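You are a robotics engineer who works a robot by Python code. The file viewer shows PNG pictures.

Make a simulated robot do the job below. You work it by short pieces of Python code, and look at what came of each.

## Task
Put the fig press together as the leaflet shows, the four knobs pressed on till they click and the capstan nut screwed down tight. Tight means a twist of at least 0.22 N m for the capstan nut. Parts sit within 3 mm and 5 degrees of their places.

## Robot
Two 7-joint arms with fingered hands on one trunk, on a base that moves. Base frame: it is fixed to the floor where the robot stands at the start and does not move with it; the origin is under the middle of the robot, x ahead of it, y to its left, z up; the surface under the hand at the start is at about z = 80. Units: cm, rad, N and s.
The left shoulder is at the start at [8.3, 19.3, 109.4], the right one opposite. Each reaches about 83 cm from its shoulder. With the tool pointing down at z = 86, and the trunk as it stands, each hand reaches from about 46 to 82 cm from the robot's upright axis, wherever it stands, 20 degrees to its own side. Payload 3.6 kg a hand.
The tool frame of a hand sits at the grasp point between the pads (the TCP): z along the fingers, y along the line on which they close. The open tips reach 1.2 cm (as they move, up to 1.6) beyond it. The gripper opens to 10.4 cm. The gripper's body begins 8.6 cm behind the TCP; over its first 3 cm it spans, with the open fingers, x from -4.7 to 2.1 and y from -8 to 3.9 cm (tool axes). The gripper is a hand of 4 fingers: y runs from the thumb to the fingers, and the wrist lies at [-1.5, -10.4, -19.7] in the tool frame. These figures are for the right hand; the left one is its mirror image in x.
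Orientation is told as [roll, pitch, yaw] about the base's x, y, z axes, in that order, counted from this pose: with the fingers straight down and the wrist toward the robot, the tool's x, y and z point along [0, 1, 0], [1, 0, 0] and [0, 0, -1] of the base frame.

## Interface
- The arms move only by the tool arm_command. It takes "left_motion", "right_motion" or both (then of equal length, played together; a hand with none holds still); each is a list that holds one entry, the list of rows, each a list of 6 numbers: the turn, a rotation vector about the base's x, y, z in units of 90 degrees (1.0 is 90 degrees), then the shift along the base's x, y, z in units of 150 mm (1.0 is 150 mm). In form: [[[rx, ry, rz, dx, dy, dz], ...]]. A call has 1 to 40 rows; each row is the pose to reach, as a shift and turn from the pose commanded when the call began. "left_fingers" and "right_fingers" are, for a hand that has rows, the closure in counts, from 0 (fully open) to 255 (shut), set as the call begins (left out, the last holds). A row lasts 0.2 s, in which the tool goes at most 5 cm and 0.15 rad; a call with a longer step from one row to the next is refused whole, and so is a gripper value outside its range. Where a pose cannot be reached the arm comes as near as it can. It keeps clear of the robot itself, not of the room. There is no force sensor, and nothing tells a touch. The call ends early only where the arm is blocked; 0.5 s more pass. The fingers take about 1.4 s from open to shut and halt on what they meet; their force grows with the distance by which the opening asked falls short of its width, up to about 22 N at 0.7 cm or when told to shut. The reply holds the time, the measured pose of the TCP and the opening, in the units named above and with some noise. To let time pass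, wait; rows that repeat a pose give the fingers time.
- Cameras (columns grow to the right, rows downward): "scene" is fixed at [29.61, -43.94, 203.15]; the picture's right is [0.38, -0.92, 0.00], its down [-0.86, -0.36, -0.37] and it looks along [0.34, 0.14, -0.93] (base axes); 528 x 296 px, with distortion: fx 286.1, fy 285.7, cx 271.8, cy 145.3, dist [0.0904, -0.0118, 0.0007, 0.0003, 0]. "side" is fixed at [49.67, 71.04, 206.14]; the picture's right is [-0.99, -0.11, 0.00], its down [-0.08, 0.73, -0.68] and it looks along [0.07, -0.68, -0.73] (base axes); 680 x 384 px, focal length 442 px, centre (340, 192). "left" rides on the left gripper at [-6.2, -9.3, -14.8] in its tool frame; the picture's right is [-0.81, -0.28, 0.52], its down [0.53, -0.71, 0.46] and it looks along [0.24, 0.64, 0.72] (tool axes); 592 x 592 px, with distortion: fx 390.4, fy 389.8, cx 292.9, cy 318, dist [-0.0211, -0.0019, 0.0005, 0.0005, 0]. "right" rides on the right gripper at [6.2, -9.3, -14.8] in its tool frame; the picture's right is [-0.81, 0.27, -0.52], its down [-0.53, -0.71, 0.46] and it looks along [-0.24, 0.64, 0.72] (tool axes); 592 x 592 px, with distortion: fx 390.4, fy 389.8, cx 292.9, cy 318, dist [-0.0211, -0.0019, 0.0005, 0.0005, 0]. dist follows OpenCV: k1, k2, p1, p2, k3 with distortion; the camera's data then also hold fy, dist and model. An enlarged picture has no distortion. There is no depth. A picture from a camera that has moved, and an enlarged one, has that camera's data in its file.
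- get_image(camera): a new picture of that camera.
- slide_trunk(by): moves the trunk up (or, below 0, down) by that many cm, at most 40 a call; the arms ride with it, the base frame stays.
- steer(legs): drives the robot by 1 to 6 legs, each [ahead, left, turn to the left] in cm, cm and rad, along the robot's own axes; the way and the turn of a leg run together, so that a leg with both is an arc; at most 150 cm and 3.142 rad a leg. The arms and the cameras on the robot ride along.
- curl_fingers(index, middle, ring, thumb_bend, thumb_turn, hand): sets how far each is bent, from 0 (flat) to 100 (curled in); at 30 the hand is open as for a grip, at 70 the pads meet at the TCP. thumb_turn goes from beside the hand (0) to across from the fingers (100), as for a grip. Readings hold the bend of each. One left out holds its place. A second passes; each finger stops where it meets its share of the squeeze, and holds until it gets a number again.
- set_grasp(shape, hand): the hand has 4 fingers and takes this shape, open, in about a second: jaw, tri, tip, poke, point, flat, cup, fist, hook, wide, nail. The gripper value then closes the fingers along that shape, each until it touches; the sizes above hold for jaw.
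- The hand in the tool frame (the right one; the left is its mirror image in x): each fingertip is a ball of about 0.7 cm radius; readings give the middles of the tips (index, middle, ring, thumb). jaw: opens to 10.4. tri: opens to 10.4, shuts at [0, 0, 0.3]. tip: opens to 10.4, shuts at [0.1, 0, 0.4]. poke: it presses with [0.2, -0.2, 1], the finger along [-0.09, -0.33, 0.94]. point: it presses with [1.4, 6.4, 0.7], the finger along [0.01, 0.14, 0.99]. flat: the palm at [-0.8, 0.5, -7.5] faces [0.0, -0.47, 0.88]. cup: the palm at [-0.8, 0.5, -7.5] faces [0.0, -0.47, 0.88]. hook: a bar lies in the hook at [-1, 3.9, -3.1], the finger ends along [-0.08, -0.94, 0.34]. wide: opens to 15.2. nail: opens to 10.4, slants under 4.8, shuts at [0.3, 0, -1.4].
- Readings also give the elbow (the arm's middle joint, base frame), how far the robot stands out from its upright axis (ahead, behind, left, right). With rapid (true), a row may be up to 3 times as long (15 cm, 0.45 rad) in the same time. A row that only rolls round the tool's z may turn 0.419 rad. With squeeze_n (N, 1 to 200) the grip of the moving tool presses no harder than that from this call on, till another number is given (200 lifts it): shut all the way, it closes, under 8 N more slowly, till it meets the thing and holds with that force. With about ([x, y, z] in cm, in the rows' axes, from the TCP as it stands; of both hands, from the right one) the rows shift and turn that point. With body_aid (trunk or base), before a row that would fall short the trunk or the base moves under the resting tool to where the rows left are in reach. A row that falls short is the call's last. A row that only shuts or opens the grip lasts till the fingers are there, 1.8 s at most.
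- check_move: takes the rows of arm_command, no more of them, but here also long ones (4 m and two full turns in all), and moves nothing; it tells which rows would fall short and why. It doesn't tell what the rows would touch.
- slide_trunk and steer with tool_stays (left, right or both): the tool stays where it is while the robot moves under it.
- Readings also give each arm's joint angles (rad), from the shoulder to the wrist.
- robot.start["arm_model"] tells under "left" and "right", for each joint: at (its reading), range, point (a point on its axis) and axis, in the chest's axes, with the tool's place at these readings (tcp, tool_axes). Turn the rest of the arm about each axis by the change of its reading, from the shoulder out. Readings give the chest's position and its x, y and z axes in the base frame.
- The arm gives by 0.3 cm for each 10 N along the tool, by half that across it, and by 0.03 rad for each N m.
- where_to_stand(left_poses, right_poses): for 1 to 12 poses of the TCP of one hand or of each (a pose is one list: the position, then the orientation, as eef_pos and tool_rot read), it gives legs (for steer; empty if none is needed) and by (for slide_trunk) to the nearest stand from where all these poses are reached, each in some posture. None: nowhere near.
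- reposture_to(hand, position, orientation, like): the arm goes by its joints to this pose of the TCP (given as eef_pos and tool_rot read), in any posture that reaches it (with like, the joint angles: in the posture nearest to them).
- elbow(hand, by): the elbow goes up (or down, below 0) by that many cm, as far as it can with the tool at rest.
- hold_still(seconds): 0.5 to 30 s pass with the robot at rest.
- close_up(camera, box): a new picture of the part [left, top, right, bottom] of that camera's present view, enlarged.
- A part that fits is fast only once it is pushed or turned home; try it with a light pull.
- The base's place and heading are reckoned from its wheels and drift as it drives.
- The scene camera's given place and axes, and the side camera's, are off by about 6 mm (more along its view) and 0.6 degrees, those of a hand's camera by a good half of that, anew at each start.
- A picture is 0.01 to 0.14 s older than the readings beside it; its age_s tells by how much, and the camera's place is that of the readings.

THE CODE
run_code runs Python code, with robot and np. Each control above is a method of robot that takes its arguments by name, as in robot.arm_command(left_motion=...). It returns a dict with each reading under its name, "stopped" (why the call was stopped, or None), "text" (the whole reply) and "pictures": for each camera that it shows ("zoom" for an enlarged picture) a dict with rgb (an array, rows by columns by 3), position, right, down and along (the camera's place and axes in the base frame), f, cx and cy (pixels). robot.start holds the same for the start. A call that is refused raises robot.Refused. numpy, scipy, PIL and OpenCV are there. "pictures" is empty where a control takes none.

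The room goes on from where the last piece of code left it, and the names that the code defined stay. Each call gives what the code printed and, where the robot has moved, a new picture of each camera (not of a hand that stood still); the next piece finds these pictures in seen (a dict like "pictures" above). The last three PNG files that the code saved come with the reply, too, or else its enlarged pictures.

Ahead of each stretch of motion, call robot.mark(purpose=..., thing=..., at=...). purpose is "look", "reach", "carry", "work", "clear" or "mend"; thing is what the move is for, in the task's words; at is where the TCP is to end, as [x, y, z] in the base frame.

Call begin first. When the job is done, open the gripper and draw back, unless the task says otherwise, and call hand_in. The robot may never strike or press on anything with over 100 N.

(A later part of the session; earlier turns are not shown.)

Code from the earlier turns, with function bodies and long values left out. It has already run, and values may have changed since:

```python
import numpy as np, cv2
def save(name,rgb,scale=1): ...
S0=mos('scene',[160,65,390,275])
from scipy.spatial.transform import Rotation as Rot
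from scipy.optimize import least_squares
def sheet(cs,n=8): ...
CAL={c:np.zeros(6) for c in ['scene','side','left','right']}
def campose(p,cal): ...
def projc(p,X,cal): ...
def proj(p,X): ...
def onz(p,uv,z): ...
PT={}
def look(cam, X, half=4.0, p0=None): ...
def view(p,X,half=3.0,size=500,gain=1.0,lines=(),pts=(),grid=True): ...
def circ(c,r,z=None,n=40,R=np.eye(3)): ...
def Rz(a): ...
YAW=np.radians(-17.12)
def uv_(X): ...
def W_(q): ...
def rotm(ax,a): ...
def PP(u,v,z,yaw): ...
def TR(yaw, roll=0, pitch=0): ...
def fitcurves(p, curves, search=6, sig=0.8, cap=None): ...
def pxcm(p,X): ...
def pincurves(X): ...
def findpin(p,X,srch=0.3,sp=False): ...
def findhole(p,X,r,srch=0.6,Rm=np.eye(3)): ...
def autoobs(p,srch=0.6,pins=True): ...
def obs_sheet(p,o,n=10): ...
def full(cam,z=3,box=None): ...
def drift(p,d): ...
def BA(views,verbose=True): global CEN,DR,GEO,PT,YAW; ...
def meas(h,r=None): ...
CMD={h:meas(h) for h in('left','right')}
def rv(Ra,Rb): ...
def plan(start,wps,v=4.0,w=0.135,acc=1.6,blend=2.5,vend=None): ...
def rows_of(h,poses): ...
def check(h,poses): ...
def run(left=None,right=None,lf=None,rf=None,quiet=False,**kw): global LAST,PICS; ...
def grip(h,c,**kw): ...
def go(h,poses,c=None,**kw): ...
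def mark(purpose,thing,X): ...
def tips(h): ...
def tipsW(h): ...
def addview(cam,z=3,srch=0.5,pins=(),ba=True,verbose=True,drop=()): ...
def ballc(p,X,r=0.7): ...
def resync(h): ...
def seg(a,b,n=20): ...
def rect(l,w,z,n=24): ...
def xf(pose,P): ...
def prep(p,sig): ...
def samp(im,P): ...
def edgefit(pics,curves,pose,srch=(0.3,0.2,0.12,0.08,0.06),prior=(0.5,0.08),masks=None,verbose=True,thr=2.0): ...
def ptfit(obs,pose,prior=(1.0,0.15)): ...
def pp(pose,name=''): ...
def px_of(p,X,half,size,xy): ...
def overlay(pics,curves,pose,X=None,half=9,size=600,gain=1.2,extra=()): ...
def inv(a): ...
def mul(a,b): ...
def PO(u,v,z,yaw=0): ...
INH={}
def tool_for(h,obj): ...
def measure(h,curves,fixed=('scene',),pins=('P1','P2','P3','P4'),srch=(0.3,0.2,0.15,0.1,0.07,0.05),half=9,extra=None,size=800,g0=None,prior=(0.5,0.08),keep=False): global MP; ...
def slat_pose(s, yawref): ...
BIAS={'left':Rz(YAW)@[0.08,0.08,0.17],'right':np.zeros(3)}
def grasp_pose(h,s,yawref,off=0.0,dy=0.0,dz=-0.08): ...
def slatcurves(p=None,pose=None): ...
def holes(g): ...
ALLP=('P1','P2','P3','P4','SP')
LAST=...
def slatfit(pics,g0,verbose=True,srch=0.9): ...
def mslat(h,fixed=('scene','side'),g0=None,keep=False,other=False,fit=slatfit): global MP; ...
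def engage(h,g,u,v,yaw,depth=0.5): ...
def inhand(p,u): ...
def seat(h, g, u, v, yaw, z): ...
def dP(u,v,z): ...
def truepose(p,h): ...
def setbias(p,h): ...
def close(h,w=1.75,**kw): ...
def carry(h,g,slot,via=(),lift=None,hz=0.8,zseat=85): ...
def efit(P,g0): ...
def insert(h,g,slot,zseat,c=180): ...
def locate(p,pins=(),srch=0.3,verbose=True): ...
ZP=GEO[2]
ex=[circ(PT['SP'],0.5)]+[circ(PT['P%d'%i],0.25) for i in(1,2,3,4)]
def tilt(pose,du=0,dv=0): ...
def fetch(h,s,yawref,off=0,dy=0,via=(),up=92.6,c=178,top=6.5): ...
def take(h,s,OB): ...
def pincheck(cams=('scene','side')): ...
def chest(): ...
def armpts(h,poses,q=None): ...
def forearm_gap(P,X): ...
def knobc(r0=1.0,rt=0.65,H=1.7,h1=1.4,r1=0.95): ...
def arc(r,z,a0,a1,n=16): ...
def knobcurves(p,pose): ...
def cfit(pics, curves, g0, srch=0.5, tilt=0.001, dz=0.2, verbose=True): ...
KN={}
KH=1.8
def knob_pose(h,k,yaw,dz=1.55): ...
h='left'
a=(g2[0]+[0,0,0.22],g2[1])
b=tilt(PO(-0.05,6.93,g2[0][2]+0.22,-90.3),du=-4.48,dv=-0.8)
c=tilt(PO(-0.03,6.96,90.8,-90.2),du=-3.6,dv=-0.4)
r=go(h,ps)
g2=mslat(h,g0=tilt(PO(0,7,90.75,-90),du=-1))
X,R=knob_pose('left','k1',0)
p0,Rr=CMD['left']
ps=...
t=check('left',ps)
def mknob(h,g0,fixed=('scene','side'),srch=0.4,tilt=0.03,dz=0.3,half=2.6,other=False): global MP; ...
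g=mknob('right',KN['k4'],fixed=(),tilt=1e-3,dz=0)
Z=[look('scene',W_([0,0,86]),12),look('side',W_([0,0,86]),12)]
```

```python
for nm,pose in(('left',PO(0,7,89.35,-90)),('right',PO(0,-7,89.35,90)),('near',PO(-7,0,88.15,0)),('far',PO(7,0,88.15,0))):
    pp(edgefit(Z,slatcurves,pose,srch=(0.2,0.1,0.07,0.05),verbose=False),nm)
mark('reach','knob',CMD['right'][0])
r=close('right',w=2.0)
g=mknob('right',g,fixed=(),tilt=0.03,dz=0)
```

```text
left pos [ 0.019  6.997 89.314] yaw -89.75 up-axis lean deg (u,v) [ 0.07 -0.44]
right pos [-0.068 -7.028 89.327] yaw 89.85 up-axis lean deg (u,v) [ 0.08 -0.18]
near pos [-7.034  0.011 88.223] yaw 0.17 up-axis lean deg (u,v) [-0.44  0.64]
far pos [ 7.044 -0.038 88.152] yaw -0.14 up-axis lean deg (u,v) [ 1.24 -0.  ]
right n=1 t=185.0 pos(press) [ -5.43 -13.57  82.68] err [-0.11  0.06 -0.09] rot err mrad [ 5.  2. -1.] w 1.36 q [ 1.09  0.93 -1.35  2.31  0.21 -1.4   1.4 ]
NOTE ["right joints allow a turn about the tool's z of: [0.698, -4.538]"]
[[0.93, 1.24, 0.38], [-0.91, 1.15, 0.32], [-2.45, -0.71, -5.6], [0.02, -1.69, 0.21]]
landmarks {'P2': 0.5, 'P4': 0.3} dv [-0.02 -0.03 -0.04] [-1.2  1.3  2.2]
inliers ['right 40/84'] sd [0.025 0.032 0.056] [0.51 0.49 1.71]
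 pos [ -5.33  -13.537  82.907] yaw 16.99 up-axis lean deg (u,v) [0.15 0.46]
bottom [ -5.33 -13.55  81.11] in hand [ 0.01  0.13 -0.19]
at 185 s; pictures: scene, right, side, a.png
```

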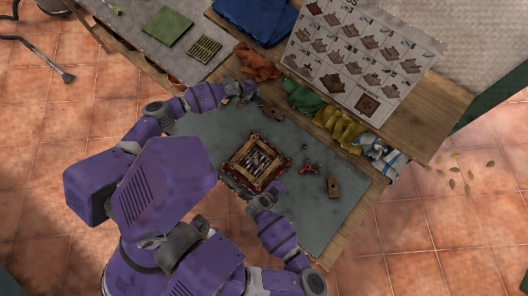

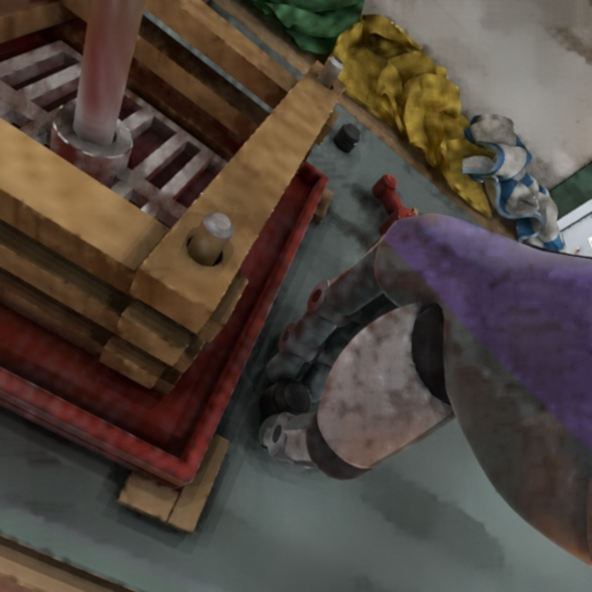

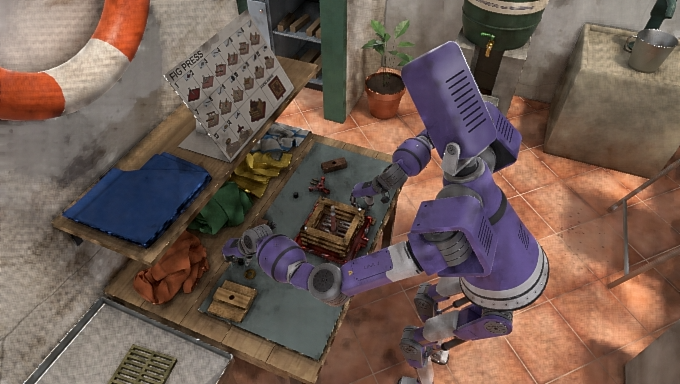

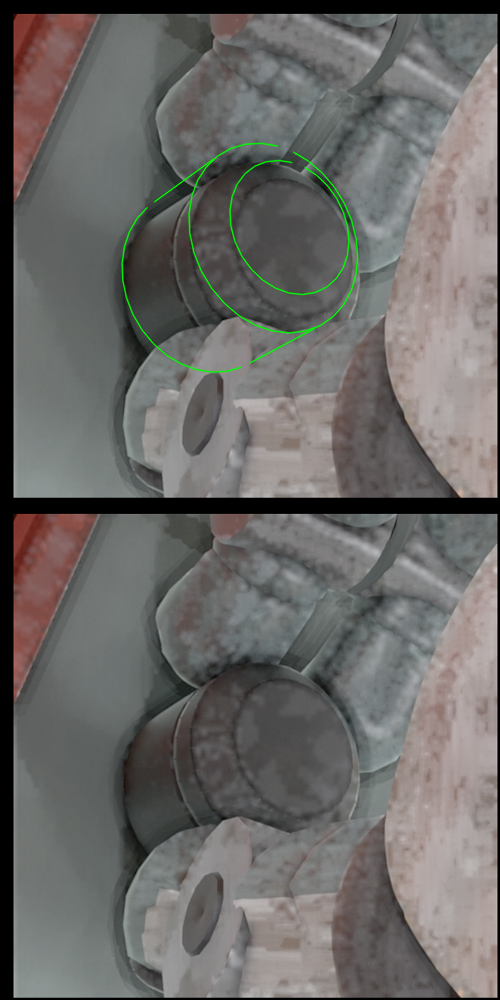

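```python
def knobcurves(p,pose):
    C=pose[1].T@(campose(p,CAL[p['cam']]+p.get('dv',0))[0]-pose[0]); az=np.arctan2(C[1],C[0]); el=np.degrees(np.arctan2(C[2],np.hypot(C[0],C[1])))
    cv=[circ([0,0,0],0.7,n=32)[:-1]]
    cv.append(circ([0,0,-0.3],1.0,n=32)[:-1] if el>47 else arc(1.0,-0.3,az-1.9,az+1.9,22))
    if el<78:
        cv.append(arc(1.0,-KH,az-1.4,az+1.4))
        if p['cam'] in('left','right'): cv.append(arc(1.0,-0.72,az-1.2,az+1.2,12))
        for s_ in(1,-1):
            a=az+s_*np.arccos(1/np.hypot(C[0],C[1])); cv.append(seg([np.cos(a),np.sin(a),-0.35],[np.cos(a),np.sin(a),-KH],7))
    return cv
def gfit(pics,curves,g0,sd=(0.2,0.2,0.12),tilt=0.08,pivot=(0,0,-0.9),yaw=0.0,N=3000,iters=7,verbose=True,seed=0,refine=True):
    # cross-entropy search on edge strength
    rs=np.random.default_rng(seed); piv=xf(g0,pivot); S=np.r_[sd,tilt,tilt,max(yaw,1e-6)]
    mk=lambda x:(piv+x[:3]+Rot.from_rotvec(x[3:]).as_matrix()@(g0[0]-piv),Rot.from_rotvec(x[3:]).as_matrix()@g0[1])
    mu=np.zeros(6); cov=np.diag(S**2); bestx=None
    for it in range(iters):
        Xs=rs.multivariate_normal(mu,cov,N); Rm=Rot.from_rotvec(Xs[:,3:]).as_matrix(); sc=np.zeros(N); gm=mk(mu)
        for p in pics:
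            k=pxcm(p,g0[0]); e=max(0.7,k*(0.05 if it<3 else 0.025)); im=prep(p,round(e,1)); cv=curves(p,gm) if callable(curves) else curves
            Ns=[]
            for c in cv:
                u=proj(p,xf(gm,c)); t=np.gradient(u,axis=0); n=np.c_[t[:,1],-t[:,0]]; n/=np.linalg.norm(n,axis=1)[:,None]+1e-9; Ns.append(n)
            Ns=np.vstack(Ns); P=xf(g0,np.vstack(cv))-piv
            Q=proj(p,np.einsum('nij,mj->nmi',Rm,P)+piv+Xs[:,None,:3])
            a,b,c0=samp(im,Q+e*Ns),samp(im,Q-e*Ns),samp(im,Q); Ts=Ns[:,::-1]*[1,-1]
            g=np.linalg.norm(a-b,axis=-1)+np.linalg.norm(a+b-2*c0,axis=-1)*0.5-0.7*np.linalg.norm(samp(im,Q+e*Ts)-samp(im,Q-e*Ts),axis=-1)
            sc+=np.sqrt(np.clip(g,0,15)).mean(1)*(1.0 if p['cam'] in('left','right') else 0.7)
        sc-=0.01*((Xs/S)**2).sum(1)
        i=np.argsort(-sc)[:max(20,N//60)]; mu=Xs[i].mean(0); cov=np.cov(Xs[i].T)*1.5+np.diag((S*0.03)**2); bestx=Xs[i[0]]
    g=mk(mu)
    if verbose: print('score %.2f'%sc[i[0]],'spread',np.sqrt(np.diag(cov)).round(3))
    return g
def mknob(h,g0,fixed=('scene','side'),sd=(0.2,0.2,0.12),tilt=0.08,half=2.6):
    global MP
    Hp=full(h); o=locate(Hp,ALLP)
    z=look(h,g0[0]-[0,0,0.8],2.7); z['dv']=Hp.get('dv',0)
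    MP=[z]+[look(c,g0[0],3) for c in fixed]
    g=gfit(MP,knobcurves,g0,sd,tilt); pp(g); print('bottom',uv_(xf(g,[0,0,-KH])).round(2),'in hand',mul(inv(truepose(Hp,h)),g)[0].round(2))
    save('a.png',sheet(overlay(MP,knobcurves,g,X=g[0]-[0,0,0.8],half=half,size=500,gain=1.8,extra=ex)+[view(p,g[0]-[0,0,0.8],half,500,1.8,grid=False) for p in MP],len(MP)))
    return g
g=mknob('right',g,fixed=(),sd=(0.2,0.2,0.04))
```

```text
landmarks {'P2': 0.5, 'P4': 0.3} dv [-0.02 -0.03 -0.04] [-1.2  1.3  2.2]
score 2.71 spread [0.02  0.063 0.021 0.139 0.059 0.   ]
 pos [ -5.326 -13.667  82.915] yaw 16.98 up-axis lean deg (u,v) [ 0.71 -3.64]
bottom [ -5.35 -13.55  81.12] in hand [-0.12  0.13 -0.2 ]
at 185 s; pictures: a.png
```

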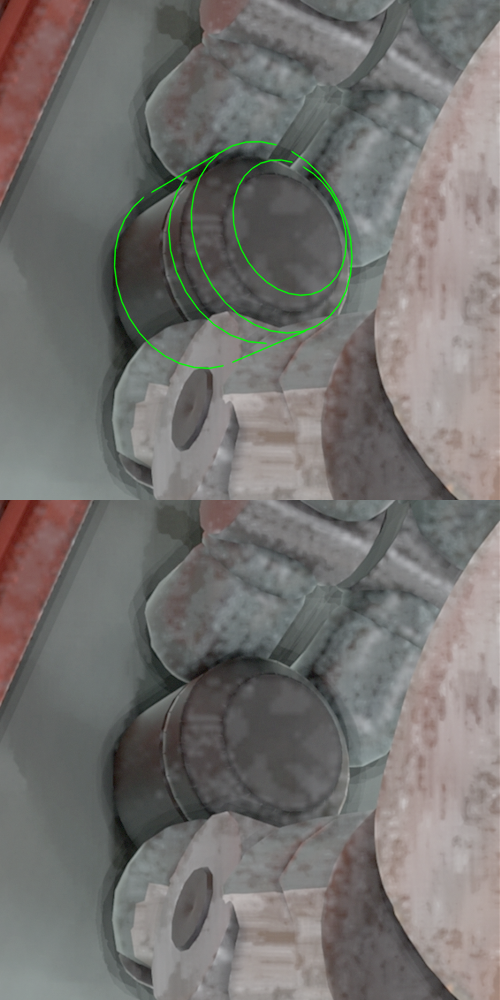

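```python
def big(p,X,half=1.6,size=900,lo=None,hi=None):
    im=view(p,X,half,size,1.0,grid=False).astype(float); lo=np.percentile(im,1) if lo is None else lo; hi=np.percentile(im,75) if hi is None else hi
    im=(np.clip((im-lo)/(hi-lo),0,1)**0.8*255).astype(np.uint8)
    for x in range(0,size,100):
        cv2.line(im,(x,0),(x,8),(255,255,0)); cv2.putText(im,str(x),(x+2,20),0,0.4,(255,255,0)); cv2.line(im,(0,x),(8,x),(255,255,0)); cv2.putText(im,str(x),(10,x+4),0,0.4,(255,255,0))
    return im
XB=g[0]-[0,0,0.7]; save('a.png',big(MP[0],XB))
```

```text
at 185 s; pictures: a.png
```

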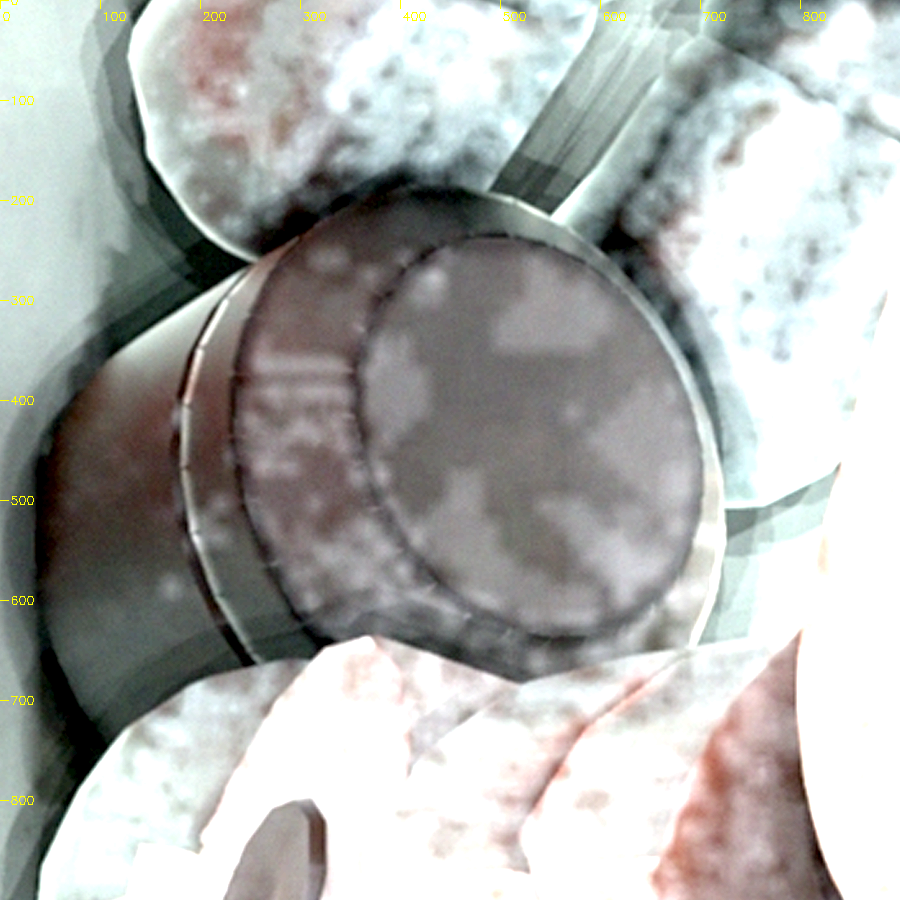

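```python
def manfit(p,X,half,size,groups,g0,prior=(0.3,0.3,0.05),tilt=0.2):
    piv=xf(g0,[0,0,-0.9]); mk=lambda x:(piv+x[:3]+Rot.from_rotvec([x[3],x[4],0]).as_matrix()@(g0[0]-piv),Rot.from_rotvec([x[3],x[4],0]).as_matrix()@g0[1])
    k=pxcm(p,X)
    def f(x):
        r=[]
        for (rad,z),pts in groups:
            U=proj(p,xf(mk(x),circ([0,0,z],rad,n=720))); q=np.array([px_of(p,X,half,size,a) for a in pts])
            r+= [-cv2.pointPolygonTest(U.astype(np.float32),(float(a[0]),float(a[1])),True)/k/0.015 for a in q]
        return np.r_[r,x[:3]/prior,x[3:]/tilt]
    s=least_squares(f,np.zeros(5),diff_step=None,x_scale=[1,1,1,0.5,0.5],jac=lambda x:np.stack([(f(x+2e-3*np.eye(5)[j])-f(x-2e-3*np.eye(5)[j]))/4e-3 for j in range(5)],1)); return mk(s.x),f(s.x)
GRP=[((0.7,0),[(490,236),(400,272),(358,360),(362,450),(400,535),(470,608),(560,636),(640,612),(695,530),(700,440),(660,330),(590,263)]),
((1.0,-0.3),[(300,238),(255,300),(236,380),(240,480),(265,560),(305,620),(400,185),(500,195),(722,520),(705,625)]),
((1.0,-0.72),[(225,305),(195,360),(184,440),(197,540),(240,635)]),((1.0,-1.8),[(45,460),(38,540),(55,650),(95,715)])]
gm,res=manfit(MP[0],XB,1.6,900,GRP,g); pp(gm); print(res.round(1)); print(uv_(xf(gm,[0,0,-KH])))
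def kfit(pics,g0,sd=(0.2,0.2,0.12),tilt=0.1,N=2500,iters=8,seed=0,verbose=True):
    rs=np.random.default_rng(seed); piv=xf(g0,[0,0,-0.9]); S=np.r_[sd,tilt,tilt,1e-6]
    mk=lambda x:(piv+x[:3]+Rot.from_rotvec(x[3:]).as_matrix()@(g0[0]-piv),Rot.from_rotvec(x[3:]).as_matrix()@g0[1])
    mu=np.zeros(6); cov=np.diag(S**2)
    for it in range(iters):
        Xs=rs.multivariate_normal(mu,cov,N); Rm=Rot.from_rotvec(Xs[:,3:]).as_matrix(); sc=np.zeros(N); gm=mk(mu)
        for p in pics:
            hand=p['cam'] in('left','right'); k=pxcm(p,g0[0]); e=max(0.7,k*(0.03 if it<4 else 0.016)); im=prep(p,round(e*0.8,1)).mean(-1)
            C=gm[1].T@(campose(p,CAL[p['cam']]+p.get('dv',0))[0]-gm[0]); az=np.arctan2(C[1],C[0])
            items=[(circ([0,0,0],0.7,n=48)[:-1],'d'),(arc(1.0,-0.3,az-1.5,az+1.5,30),'d'),(arc(1.0,-0.72,az-1.2,az+1.2,20),'b'),(arc(1.0,-KH,az-1.4,az+1.4,20),'e')] if hand else [(c,'g') for c in knobcurves(p,gm)]
            tot=0;n_=0
            for c,kind in items:
                u=proj(p,xf(gm,c)); t=np.gradient(u,axis=0); Ns=np.c_[t[:,1],-t[:,0]]; Ns/=np.linalg.norm(Ns,axis=1)[:,None]+1e-9
                if kind=='e' and ((u-proj(p,xf(gm,[0,0,-KH])))*Ns).sum()<0: Ns=-Ns
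                Q=proj(p,np.einsum('nij,mj->nmi',Rm,xf(g0,c)-piv)+piv+Xs[:,None,:3]); w=2*e if hand else e
                a,b,c0=samp(im,Q+w*Ns),samp(im,Q-w*Ns),samp(im,Q)
                v={'d':np.minimum(a,b)-c0+0.3*(np.maximum(a,b)-c0),'b':c0-0.5*(a+b),'e':(a-b)*0.3,'g':np.abs(a-b)*0.5}[kind]
                tot=tot+np.tanh(v/3.0).sum(1); n_+=len(c)
            sc+=tot/n_*(1 if hand else 0.5)
        sc-=0.004*((Xs/S)**2).sum(1)
        i=np.argsort(-sc)[:40]; mu=Xs[i].mean(0); cov=np.cov(Xs[i].T)*1.8+np.diag((S*0.02)**2)
    if verbose: print('score %.2f'%sc[i[0]],'spread',np.sqrt(np.diag(cov))[:5].round(3))
    return mk(mu)
for sd_ in(0,1):
    ga=kfit(MP,(KN['k4'][0]+[0,0,0.07],np.eye(3)),sd=(0.2,0.2,0.04),seed=sd_); pp(ga); print(uv_(xf(ga,[0,0,-KH])))
save('a.png',sheet(overlay(MP,knobcurves,gm,X=XB,half=1.8,size=600,gain=2)+overlay(MP,knobcurves,ga,X=XB,half=1.8,size=600,gain=2),2))
```

```text
pos [ -5.498 -13.656  82.886] yaw 17.04 up-axis lean deg (u,v) [-1.18 -0.4 ]
[ 0.   1.   0.4  0.  -0.4  0.4  0.5  0.6  0.1 -0.2  0.4  0.2  0.4  1.   0.4  0.6  0.9 -0.   0.  -1.2 -1.3  0.2 -1.  -0.6 -1.4 -1.5 -1.3  0.9 -0.1  0.6 -0.9
 -0.5  0.  -0.6 -0.3 -0.1]
[ -5.46  -13.644  81.086]
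score 0.51 spread [0.008 0.009 0.013 0.003 0.004]
 pos [ -5.569 -13.598  82.978] yaw 16.80 up-axis lean deg (u,v) [ 0.24 -3.28]
[ -5.576 -13.495  81.181]
score 0.51 spread [0.007 0.006 0.009 0.003 0.005]
 pos [ -5.567 -13.599  82.975] yaw 16.80 up-axis lean deg (u,v) [ 0.23 -3.3 ]
[ -5.575 -13.495  81.178]
at 185 s; pictures: a.png
```

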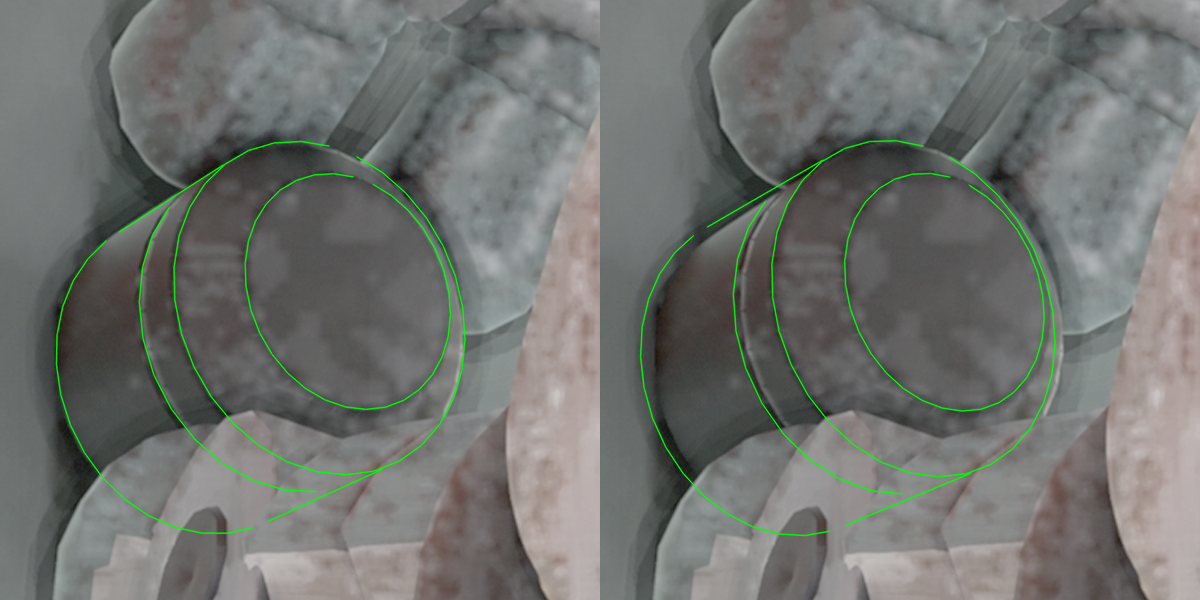

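```python
CAGE=[]
for pose in(PO(0.02,7.0,89.32,-89.75),PO(-0.07,-7.03,89.32,89.85)): CAGE+=[xf(pose,c) for c in rect(2.0,17.2,0,40)]
for pose in(PO(-7.03,0.01,88.13,0.17),PO(7.04,-0.04,88.13,-0.14)): CAGE+=[xf(pose,c) for c in [seg([s_,-5,0],[s_,5,0],24) for s_ in(1,-1)]]
def locate2(p,pins=ALLP,verbose=True):
    o=locate(p,pins,verbose=verbose); dv0=np.array(p.get('dv',np.zeros(6)))+np.zeros(6)
    X=np.array([PT[k] for k in o]).reshape(-1,3); U=np.array(list(o.values())).reshape(-1,2); x=dv0.copy(); im=prep(p,1.2); H,W=im.shape[:2]; cal=CAL[p['cam']]
    for s in(0.15,0.1,0.06,0.05):
        P=[];E=[];Ns=[]
        for c in CAGE:
            C,R=campose(p,cal+x)
            if ((c-C)@R)[:,2].min()<3: continue
            u=projc(p,c,cal+x); t=np.gradient(u,axis=0); n=np.c_[t[:,1],-t[:,0]]; n/=np.linalg.norm(n,axis=1)[:,None]+1e-9
            sp=s*pxcm(p,c.mean(0)); ts=np.arange(-sp-1,sp+1.01,0.25); Q=u[:,None]+ts[None,:,None]*n[:,None]
            g=np.linalg.norm(samp(im,Q+0.5*n[:,None])-samp(im,Q-0.5*n[:,None]),axis=-1); lm=np.zeros_like(g,bool); lm[:,1:-1]=(g[:,1:-1]>=g[:,:-2])&(g[:,1:-1]>=g[:,2:])
            sc=g*lm*np.exp(-0.5*(ts/sp)**2); i=sc.argmax(1)
            ok=(sc.max(1)>2.5)&(u.min(1)>20)&(u[:,0]<W-20)&(u[:,1]<H-20)&np.array([not inhand(p,a) for a in u])
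            P.append(c[ok]);E.append((u+ts[i][:,None]*n)[ok]);Ns.append(n[ok])
        if not P: return o
        P,E,Ns=np.vstack(P),np.vstack(E),np.vstack(Ns)
        f=lambda x:np.r_[((projc(p,P,cal+x)-E)*Ns).sum(1)/3.0,((projc(p,X,cal+x)-U)/0.9).ravel(),x/np.r_[np.ones(3)*0.12,np.ones(3)*0.0025]]
        x=least_squares(f,x,loss='cauchy',f_scale=0.8).x
    p['dv']=x; r=f(x)[:len(P)]*3
    if verbose: print('cage edges %d/%d'%((np.abs(r)<1.5).sum(),len(r)),'dv',x[:3].round(2),(x[3:]*1000).round(1))
    return o
h='right'; gk=(gm[0],Rz(YAW)); INH[h]=mul(inv(CMD[h]),gk)
def knob_at(pin,z,yaw): return (np.r_[PT[pin][:2],z],Rz(YAW+np.radians(yaw)))
t1=tool_for(h,knob_at('P4',ZP+KH+0.5,60)); p0,Rr=CMD[h]
ps=plan(CMD[h],[(p0+dP(0.5,-0.3,6),TR(15),None,3),(W_([-4.5,-13,t1[0][2]+0.7]),TR(45),None,3),(t1[0]+[0,0,0.7],t1[1],None,1.5),t1],v=3.6)
print(' '.join(str(uv_(p).round(1).tolist()) for p,R_ in ps))
t=check(h,ps); assert t.startswith('every'),t
mark('carry','knob',tool_for(h,knob_at('P4',89.33+KH,60))[0])
r=go(h,ps); print(r['right_fingertips']); HIDE={'P4'}
def mknob(h,g0,fixed=('scene','side'),sd=(0.2,0.2,0.04),tilt=0.025,half=2.8,use=1):
    global MP,XB
    Hp=full(h); o=locate2(Hp)
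    z=look(h,g0[0]-[0,0,1.2],3.0); z['dv']=Hp.get('dv',0)
    MP=[z]+[look(c,g0[0],3) for c in fixed]
    tp=truepose(Hp,h); print('hand offset from command',((tp[0]-CMD[h][0])@Rz(YAW)).round(2))
    g=kfit(MP[:use],g0,sd,tilt); pp(g); print('bottom',uv_(xf(g,[0,0,-KH])).round(2),'in hand',mul(inv(tp),g)[0].round(2))
    XB=g[0]-[0,0,1.2]
    save('a.png',sheet(overlay(MP,knobcurves,g,X=XB,half=half,size=560,gain=1.8,extra=ex+CAGE)+[view(p,XB,half,560,1.8,grid=False) for p in MP],len(MP)))
    return g
g=mknob(h,mul(CMD[h],INH[h]))
```

```text
[-5.2, -13.7, 83.8] [-5.0, -13.8, 86.1] [-4.8, -13.8, 88.6] [-4.7, -13.7, 90.0] [-4.7, -13.4, 91.2] [-4.6, -13.2, 92.3] [-4.8, -12.3, 93.1] [-5.8, -9.7, 93.3] [-6.7, -7.4, 93.3] [-6.9, -6.8, 92.6]
right n=10 t=187.5 pos(press) [-6.82 -6.93 92.5 ] err [ 0.1  -0.12 -0.13] rot err mrad [-6.  2.  0.] w 1.07 q [ 1.45  0.98 -1.33  2.33  1.03 -0.99  0.3 ]
NOTE ["right joints allow a turn about the tool's z of: [1.222, -3.665]"]
[[0.87, 0.98, 0.44], [-0.88, 1.17, 0.35], [-2.55, -0.41, -6.48], [0.02, -1.45, 0.31]]
landmarks {'plate': 0.2, 'nut': 0.5, 'P3': 0.3} dv [-0.05 -0.03  0.21] [ 0.5 -1.  -2.2]
cage edges 113/123 dv [-0.07 -0.05  0.21] [ 0.1 -0.4 -2.2]
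hand offset from command [ 0.15  0.04 -0.29]
score 0.34 spread [0.019 0.008 0.022 0.006 0.005]
 pos [-6.804 -6.861 92.774] yaw 60.04 up-axis lean deg (u,v) [2.82 1.44]
bottom [-6.89 -6.91 90.98] in hand [-0.01 -0.09 -0.44]
at 187 s; pictures: scene, right, side, a.png
```

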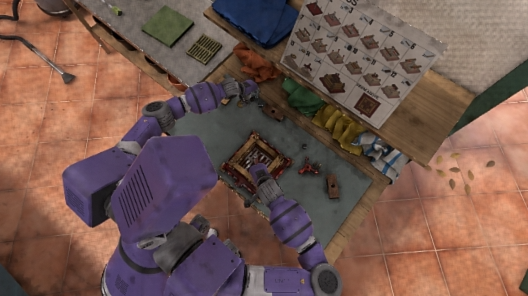

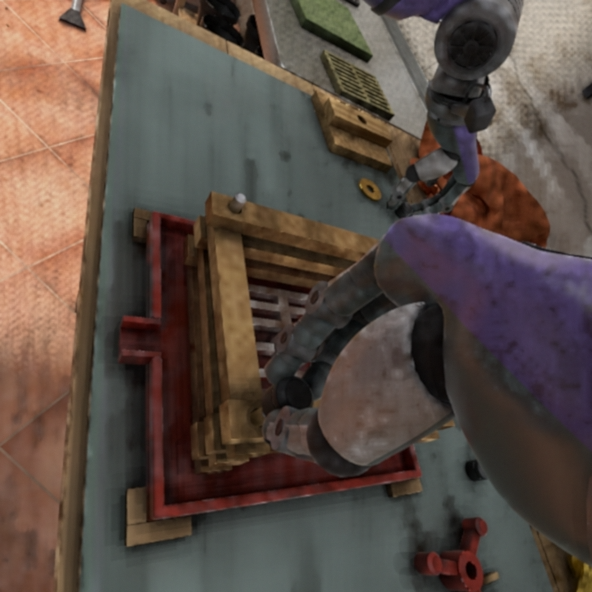

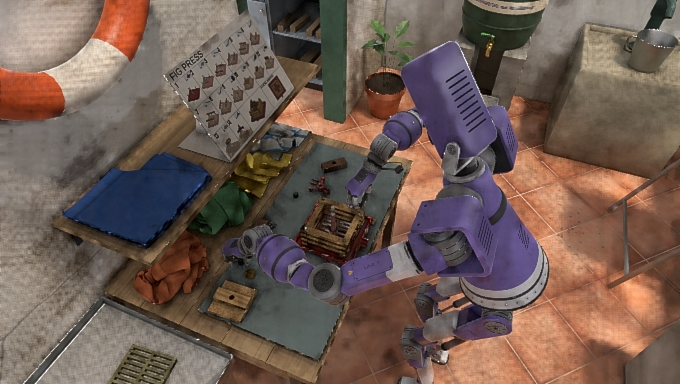

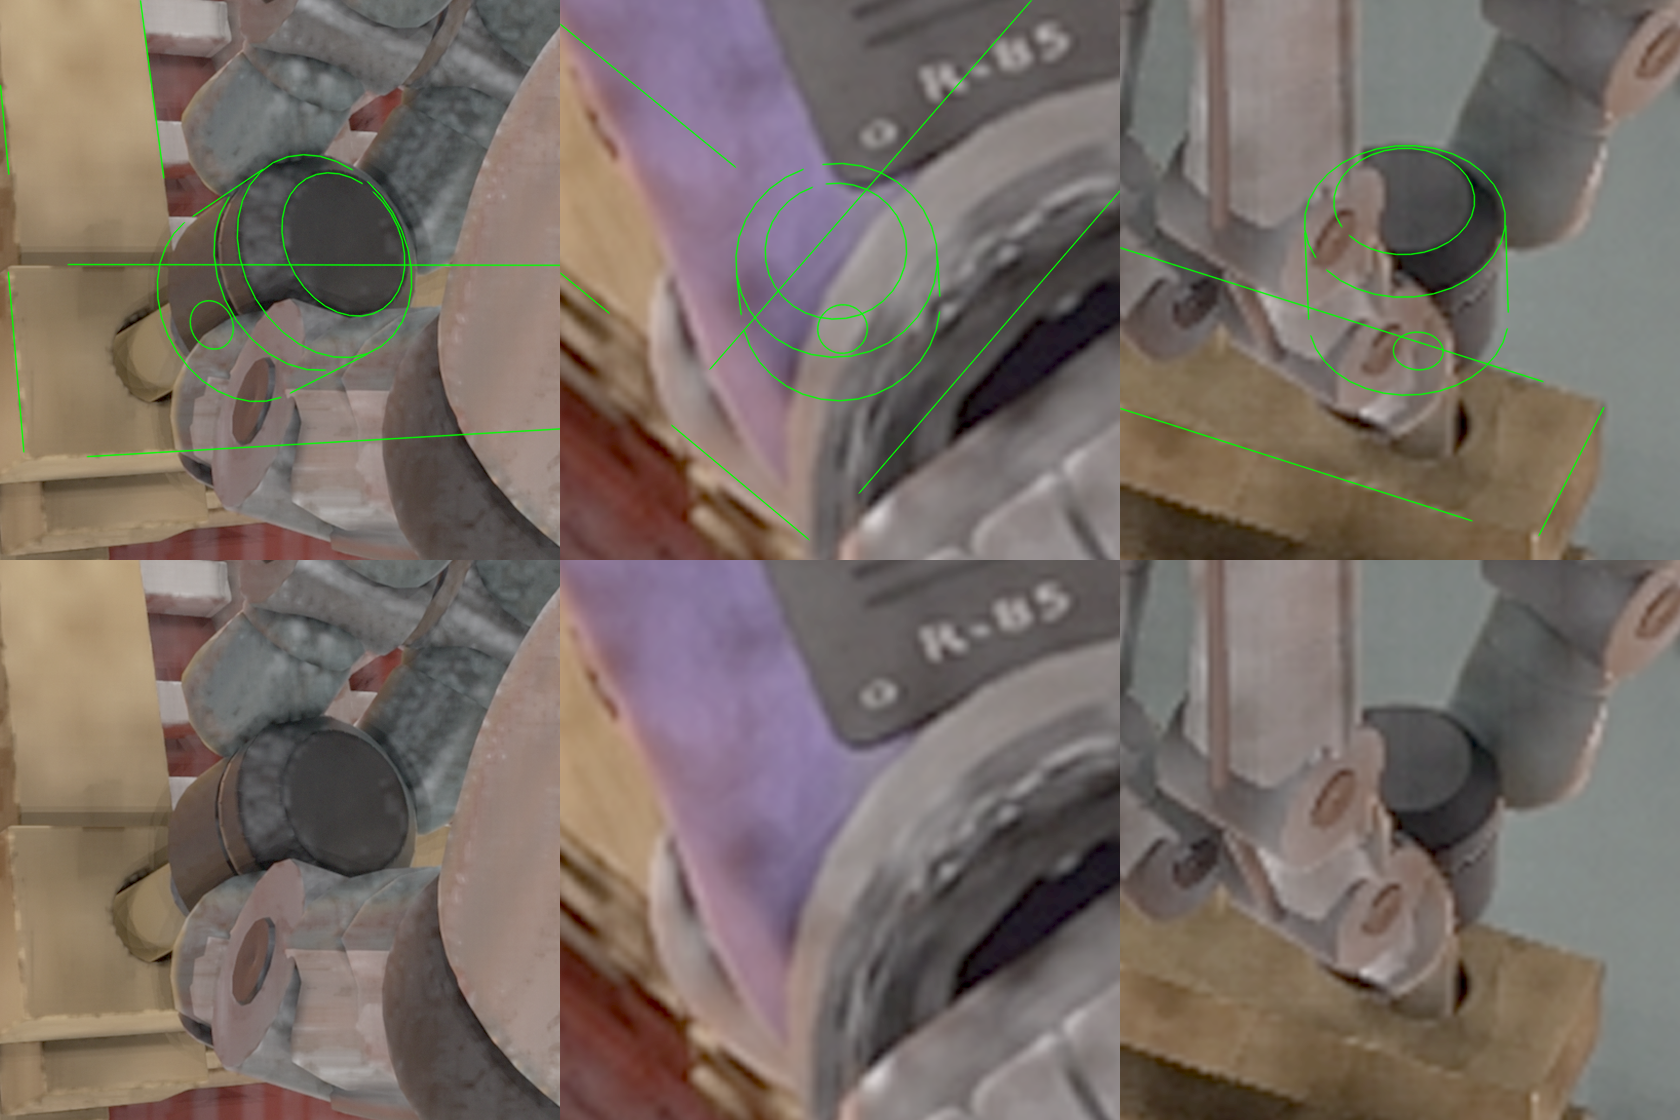

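```python
import inspect
Hp=full('right'); S_=full('scene'); D_=full('side'); L_=full('left')
save('a.png',np.hstack([Hp['rgb'],L_['rgb']]))
save('b.png',look('scene',W_([5,0,85]),45)['rgb'])
save('c.png',look('side',W_([5,0,85]),45)['rgb'])
print(LAST['text'])
```

```text
time_s: 187.5
left_eef_pos: [91.12, -8.57, 82.73]
left_tool_rot: [0.0, -0.003, -0.293]
left_width: 3.34
left_shape: tri
left_bend: [58.0, 58.0, 95.0, 56.0, 100.0]
left_fingertips: [[-0.93, 2.34, 0.4], [0.89, 2.29, 0.36], [2.46, -0.71, -5.65], [0.0, -2.4, 0.37]]
left_joint angles: [1.412, 0.55, -1.103, 1.035, 0.77, -0.859, 0.536]
left_elbow: [58.32, 12.36, 107.44]
right_eef_pos: [53.4, -28.66, 92.5]
right_tool_rot: [-0.001, 0.006, 0.754]
right_width: 1.07
right_shape: tri
right_bend: [67.0, 67.0, 100.0, 65.0, 100.0]
right_fingertips: [[0.87, 0.98, 0.44], [-0.88, 1.17, 0.35], [-2.55, -0.41, -6.48], [0.02, -1.45, 0.31]]
right_joint angles: [1.452, 0.984, -1.332, 2.327, 1.035, -0.993, 0.3]
right_elbow: [29.1, -59.66, 112.08]
right joints allow a turn about the tool's z of: [1.222, -3.665]
trunk travel left (down, up): [-44.4, 9.2]
robot x, y, heading: [19.43, -11.35, -0.294]
stands out: [73.7, 26.0, 40.7, 50.4]
chest position: [23.51, -12.25, 122.37]
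chest axes: [[0.8754, -0.2657, -0.4039], [0.2904, 0.9569, -0.0001], [0.3866, -0.1172, 0.9148]]
at 187 s; pictures: b.png, c.png
```

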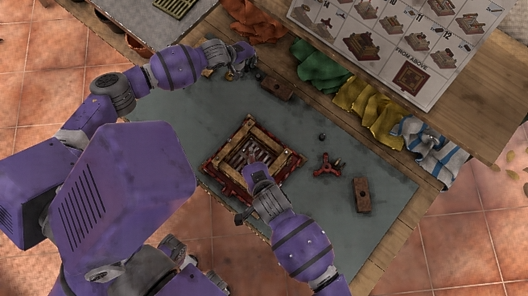

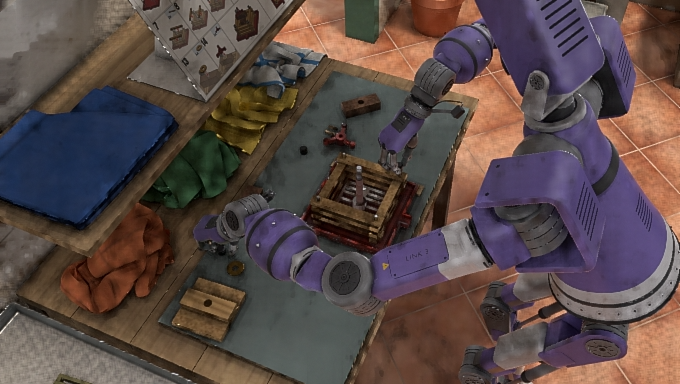

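```python
g0=mul(CMD['right'],INH['right']); pp(g0)
Hp=full('right'); o=locate2(Hp)
tp=truepose(Hp,'right'); print('hand offset',((tp[0]-CMD['right'][0])@Rz(YAW)).round(2))
z=look('right',g0[0]-[0,0,1.2],3.0); z['dv']=Hp.get('dv',0)
XB=g0[0]-[0,0,1.2]
save('k1.png',view(z,XB,2.8,1000,1.8,grid=False))
save('k2.png',Hp['rgb'])
```

```text
 pos [-6.984 -6.986 92.745] yaw 60.00 up-axis lean deg (u,v) [-0. -0.]
landmarks {'plate': 0.2, 'nut': 0.5, 'P3': 0.3} dv [-0.05 -0.03  0.2 ] [ 0.5 -0.9 -2.2]
cage edges 113/125 dv [-0.07 -0.06  0.21] [ 0.  -0.3 -2.2]
hand offset [ 0.15  0.04 -0.29]
at 187 s; pictures: k1.png, k2.png
```

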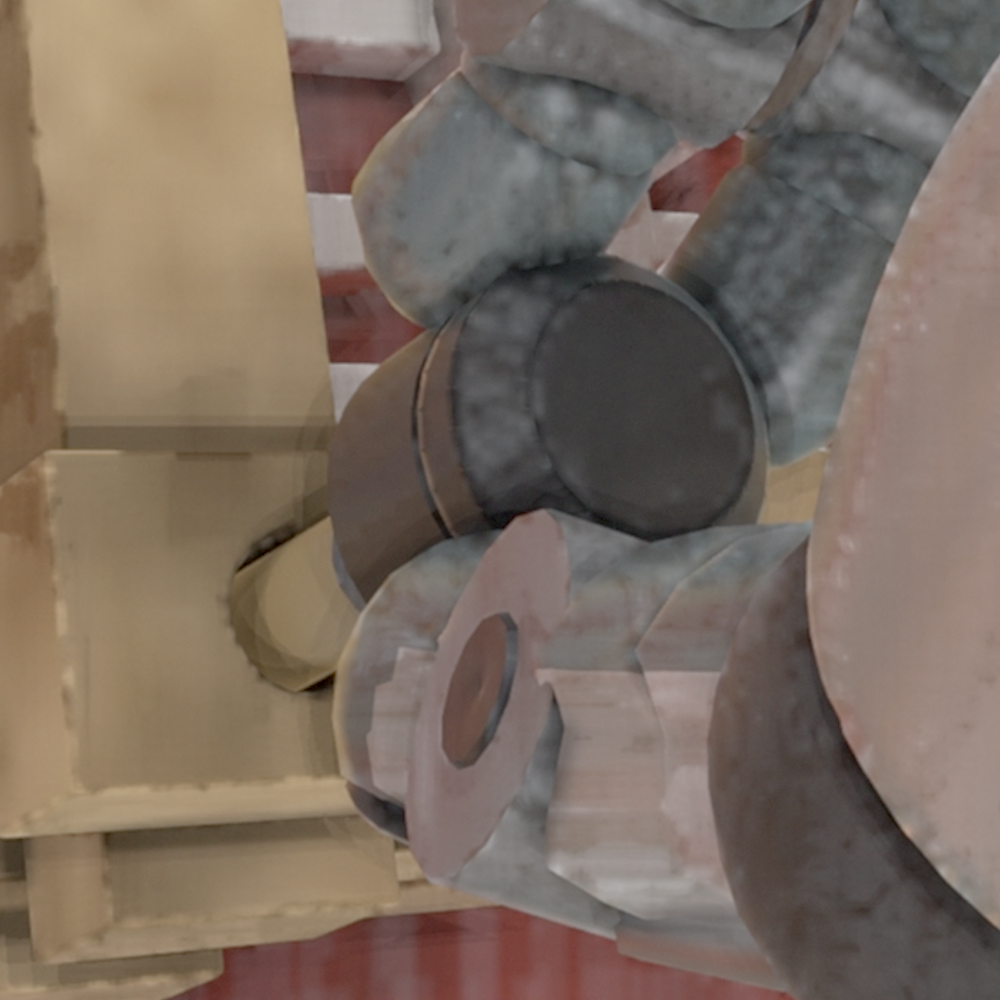

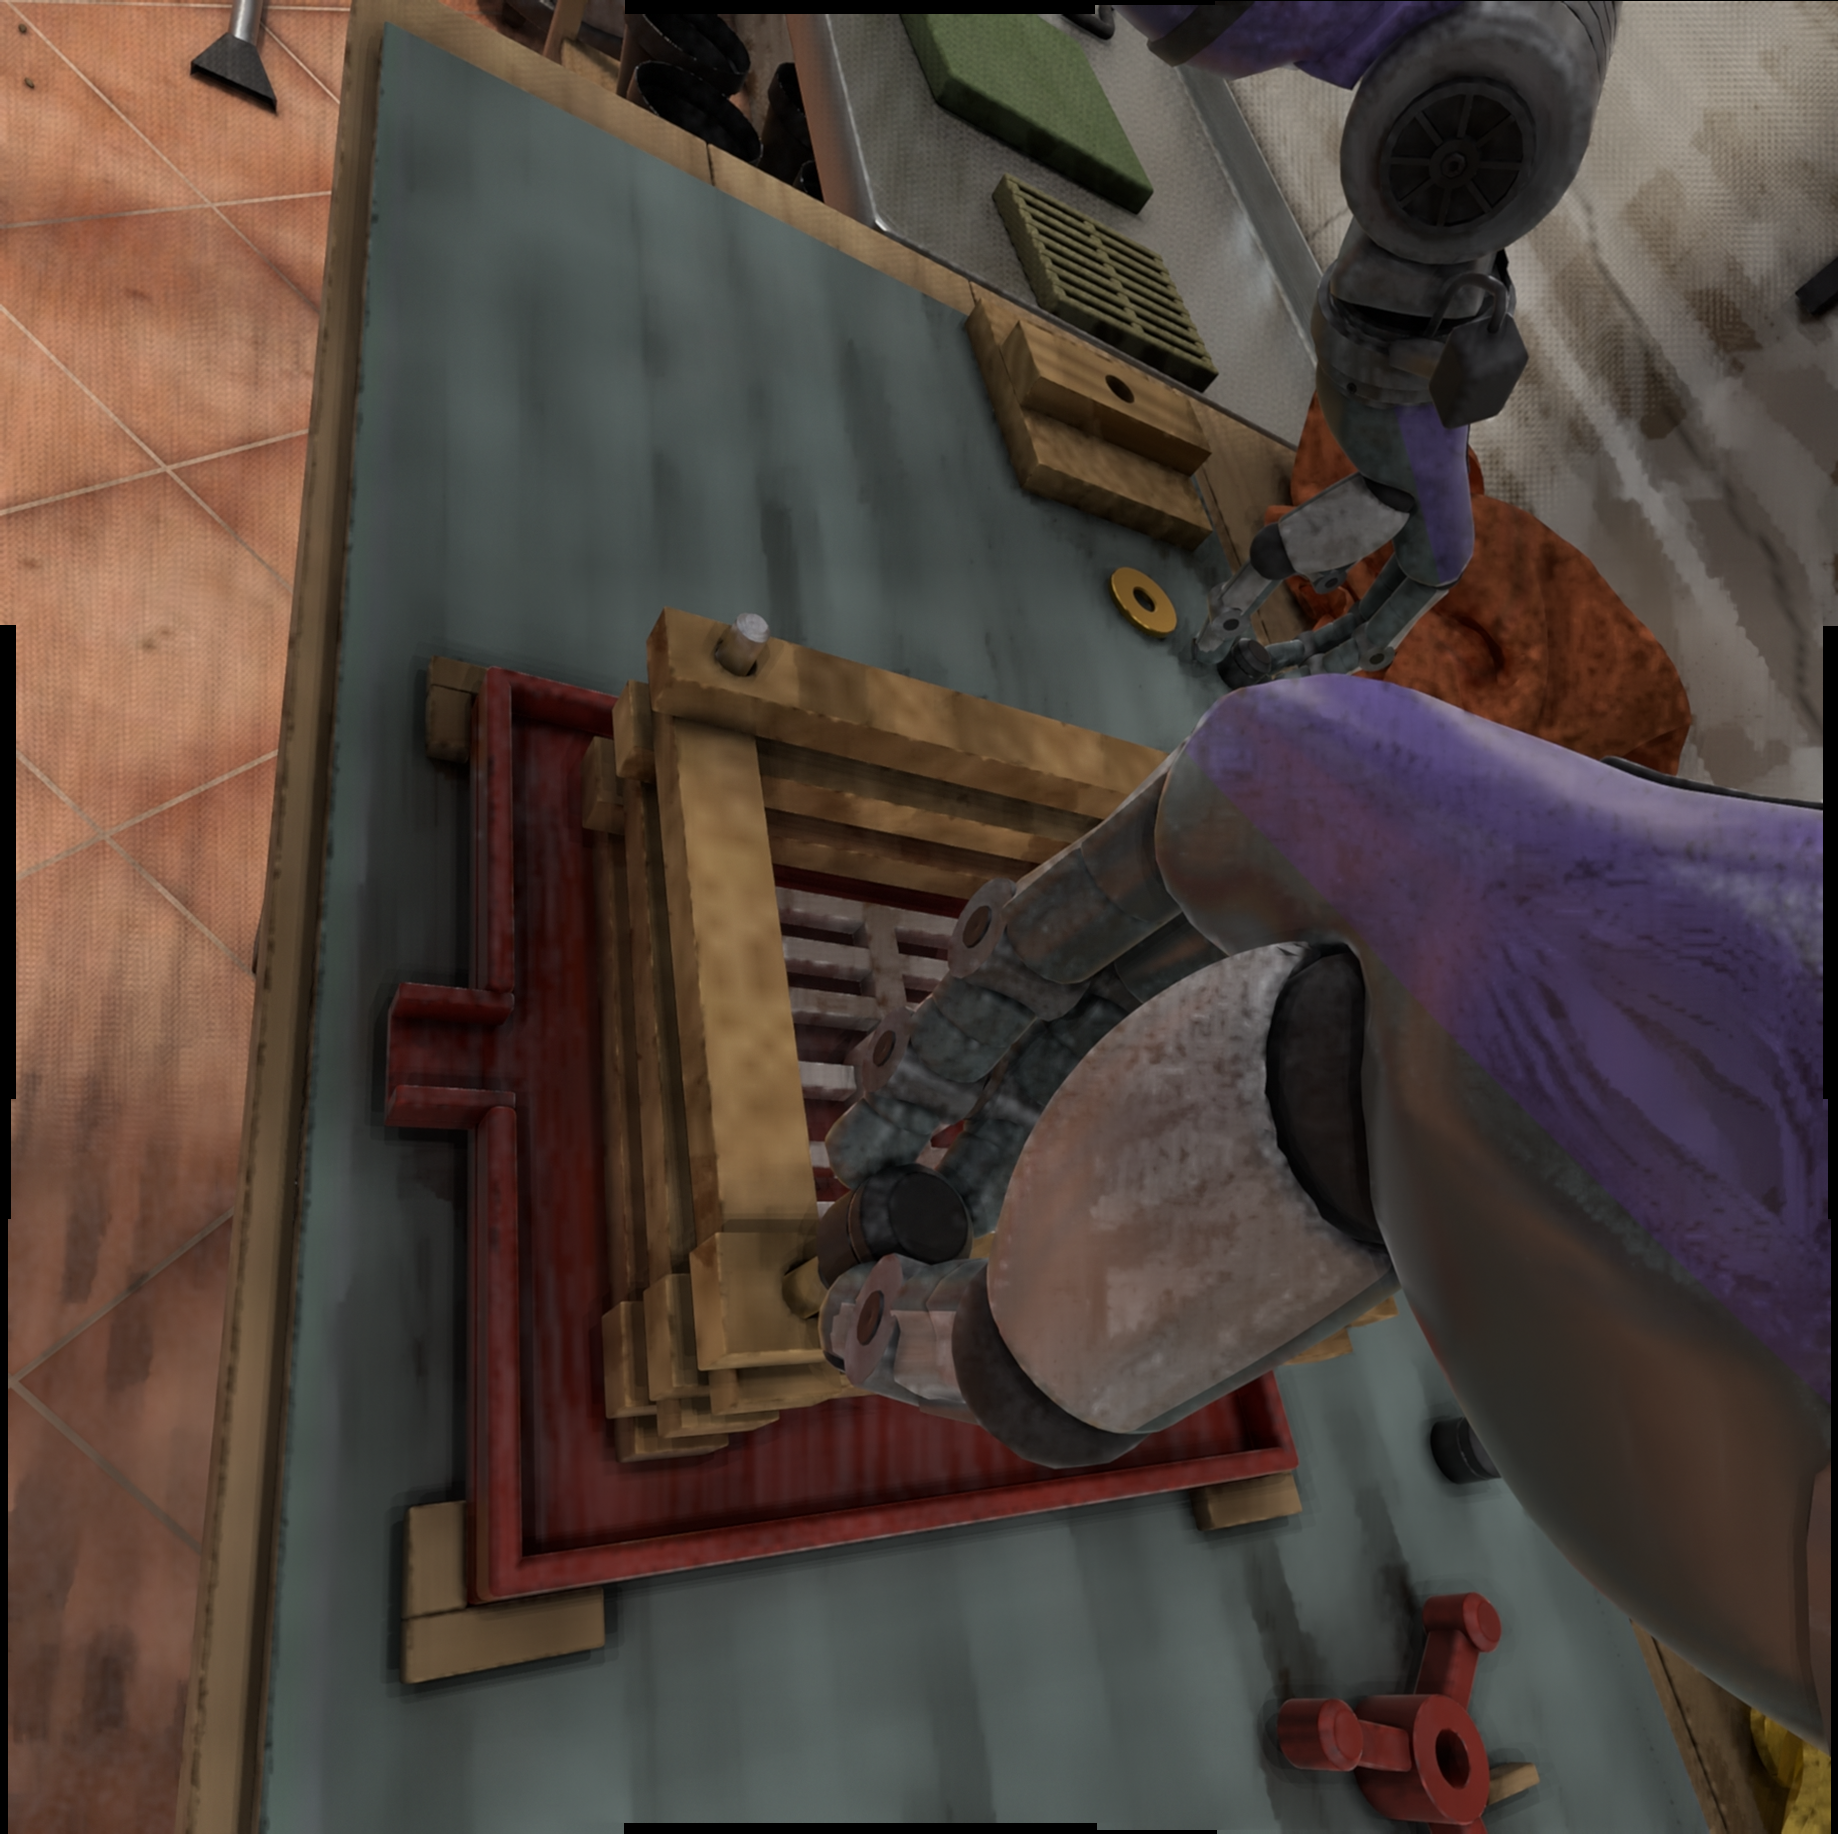

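```python
groups=[((0.7,0.0),[(537,385),(560,310),(625,281),(700,315),(752,420),(740,490),(680,535),(600,515),(550,450)]),
        ((1.0,-KH),[(400,350),(350,400),(329,470),(333,545),(360,603)]),
        ((1.0,-0.3),[(620,258),(700,300),(765,420),(454,400),(470,480)])]
gt=mul(tp,INH['right']); 
gt=(g0[0]+(tp[0]-CMD['right'][0]),g0[1]); pp(gt)
gm,res=manfit(z,XB,2.8,1000,groups,gt,prior=(0.3,0.3,0.08),tilt=0.05); pp(gm); print(res.round(1)); print('bottom',uv_(xf(gm,[0,0,-KH])).round(2))
pinc=[circ(W_([-7,-7,89.32]),0.4),circ(W_([-7,-7,ZP]),0.4),circ(W_([-7,-7,89.32]),0.5)]
save('k1.png',view(z,XB,2.8,1000,1.8,grid=False,lines=[xf(gm,c) for c in knobcurves(z,gm)]+pinc))
print(uv_(PT['P4']))
```

```text
pos [-6.832 -6.949 92.454] yaw 60.00 up-axis lean deg (u,v) [-0. -0.]
 pos [-6.65  -6.793 92.6  ] yaw 60.00 up-axis lean deg (u,v) [0.15 0.46]
[-1.6 -0.2  1.1  0.7 -0.3 -0.4  0.   0.5 -0.7  0.5 -0.8 -1.   1.   1.6 -0.5  1.2  0.4  0.6  1.3  0.7  0.3  1.8 -0.1  0.1]
bottom [-6.65 -6.81 90.8 ]
[-6.984 -6.986 90.443]
at 187 s; pictures: k1.png
```

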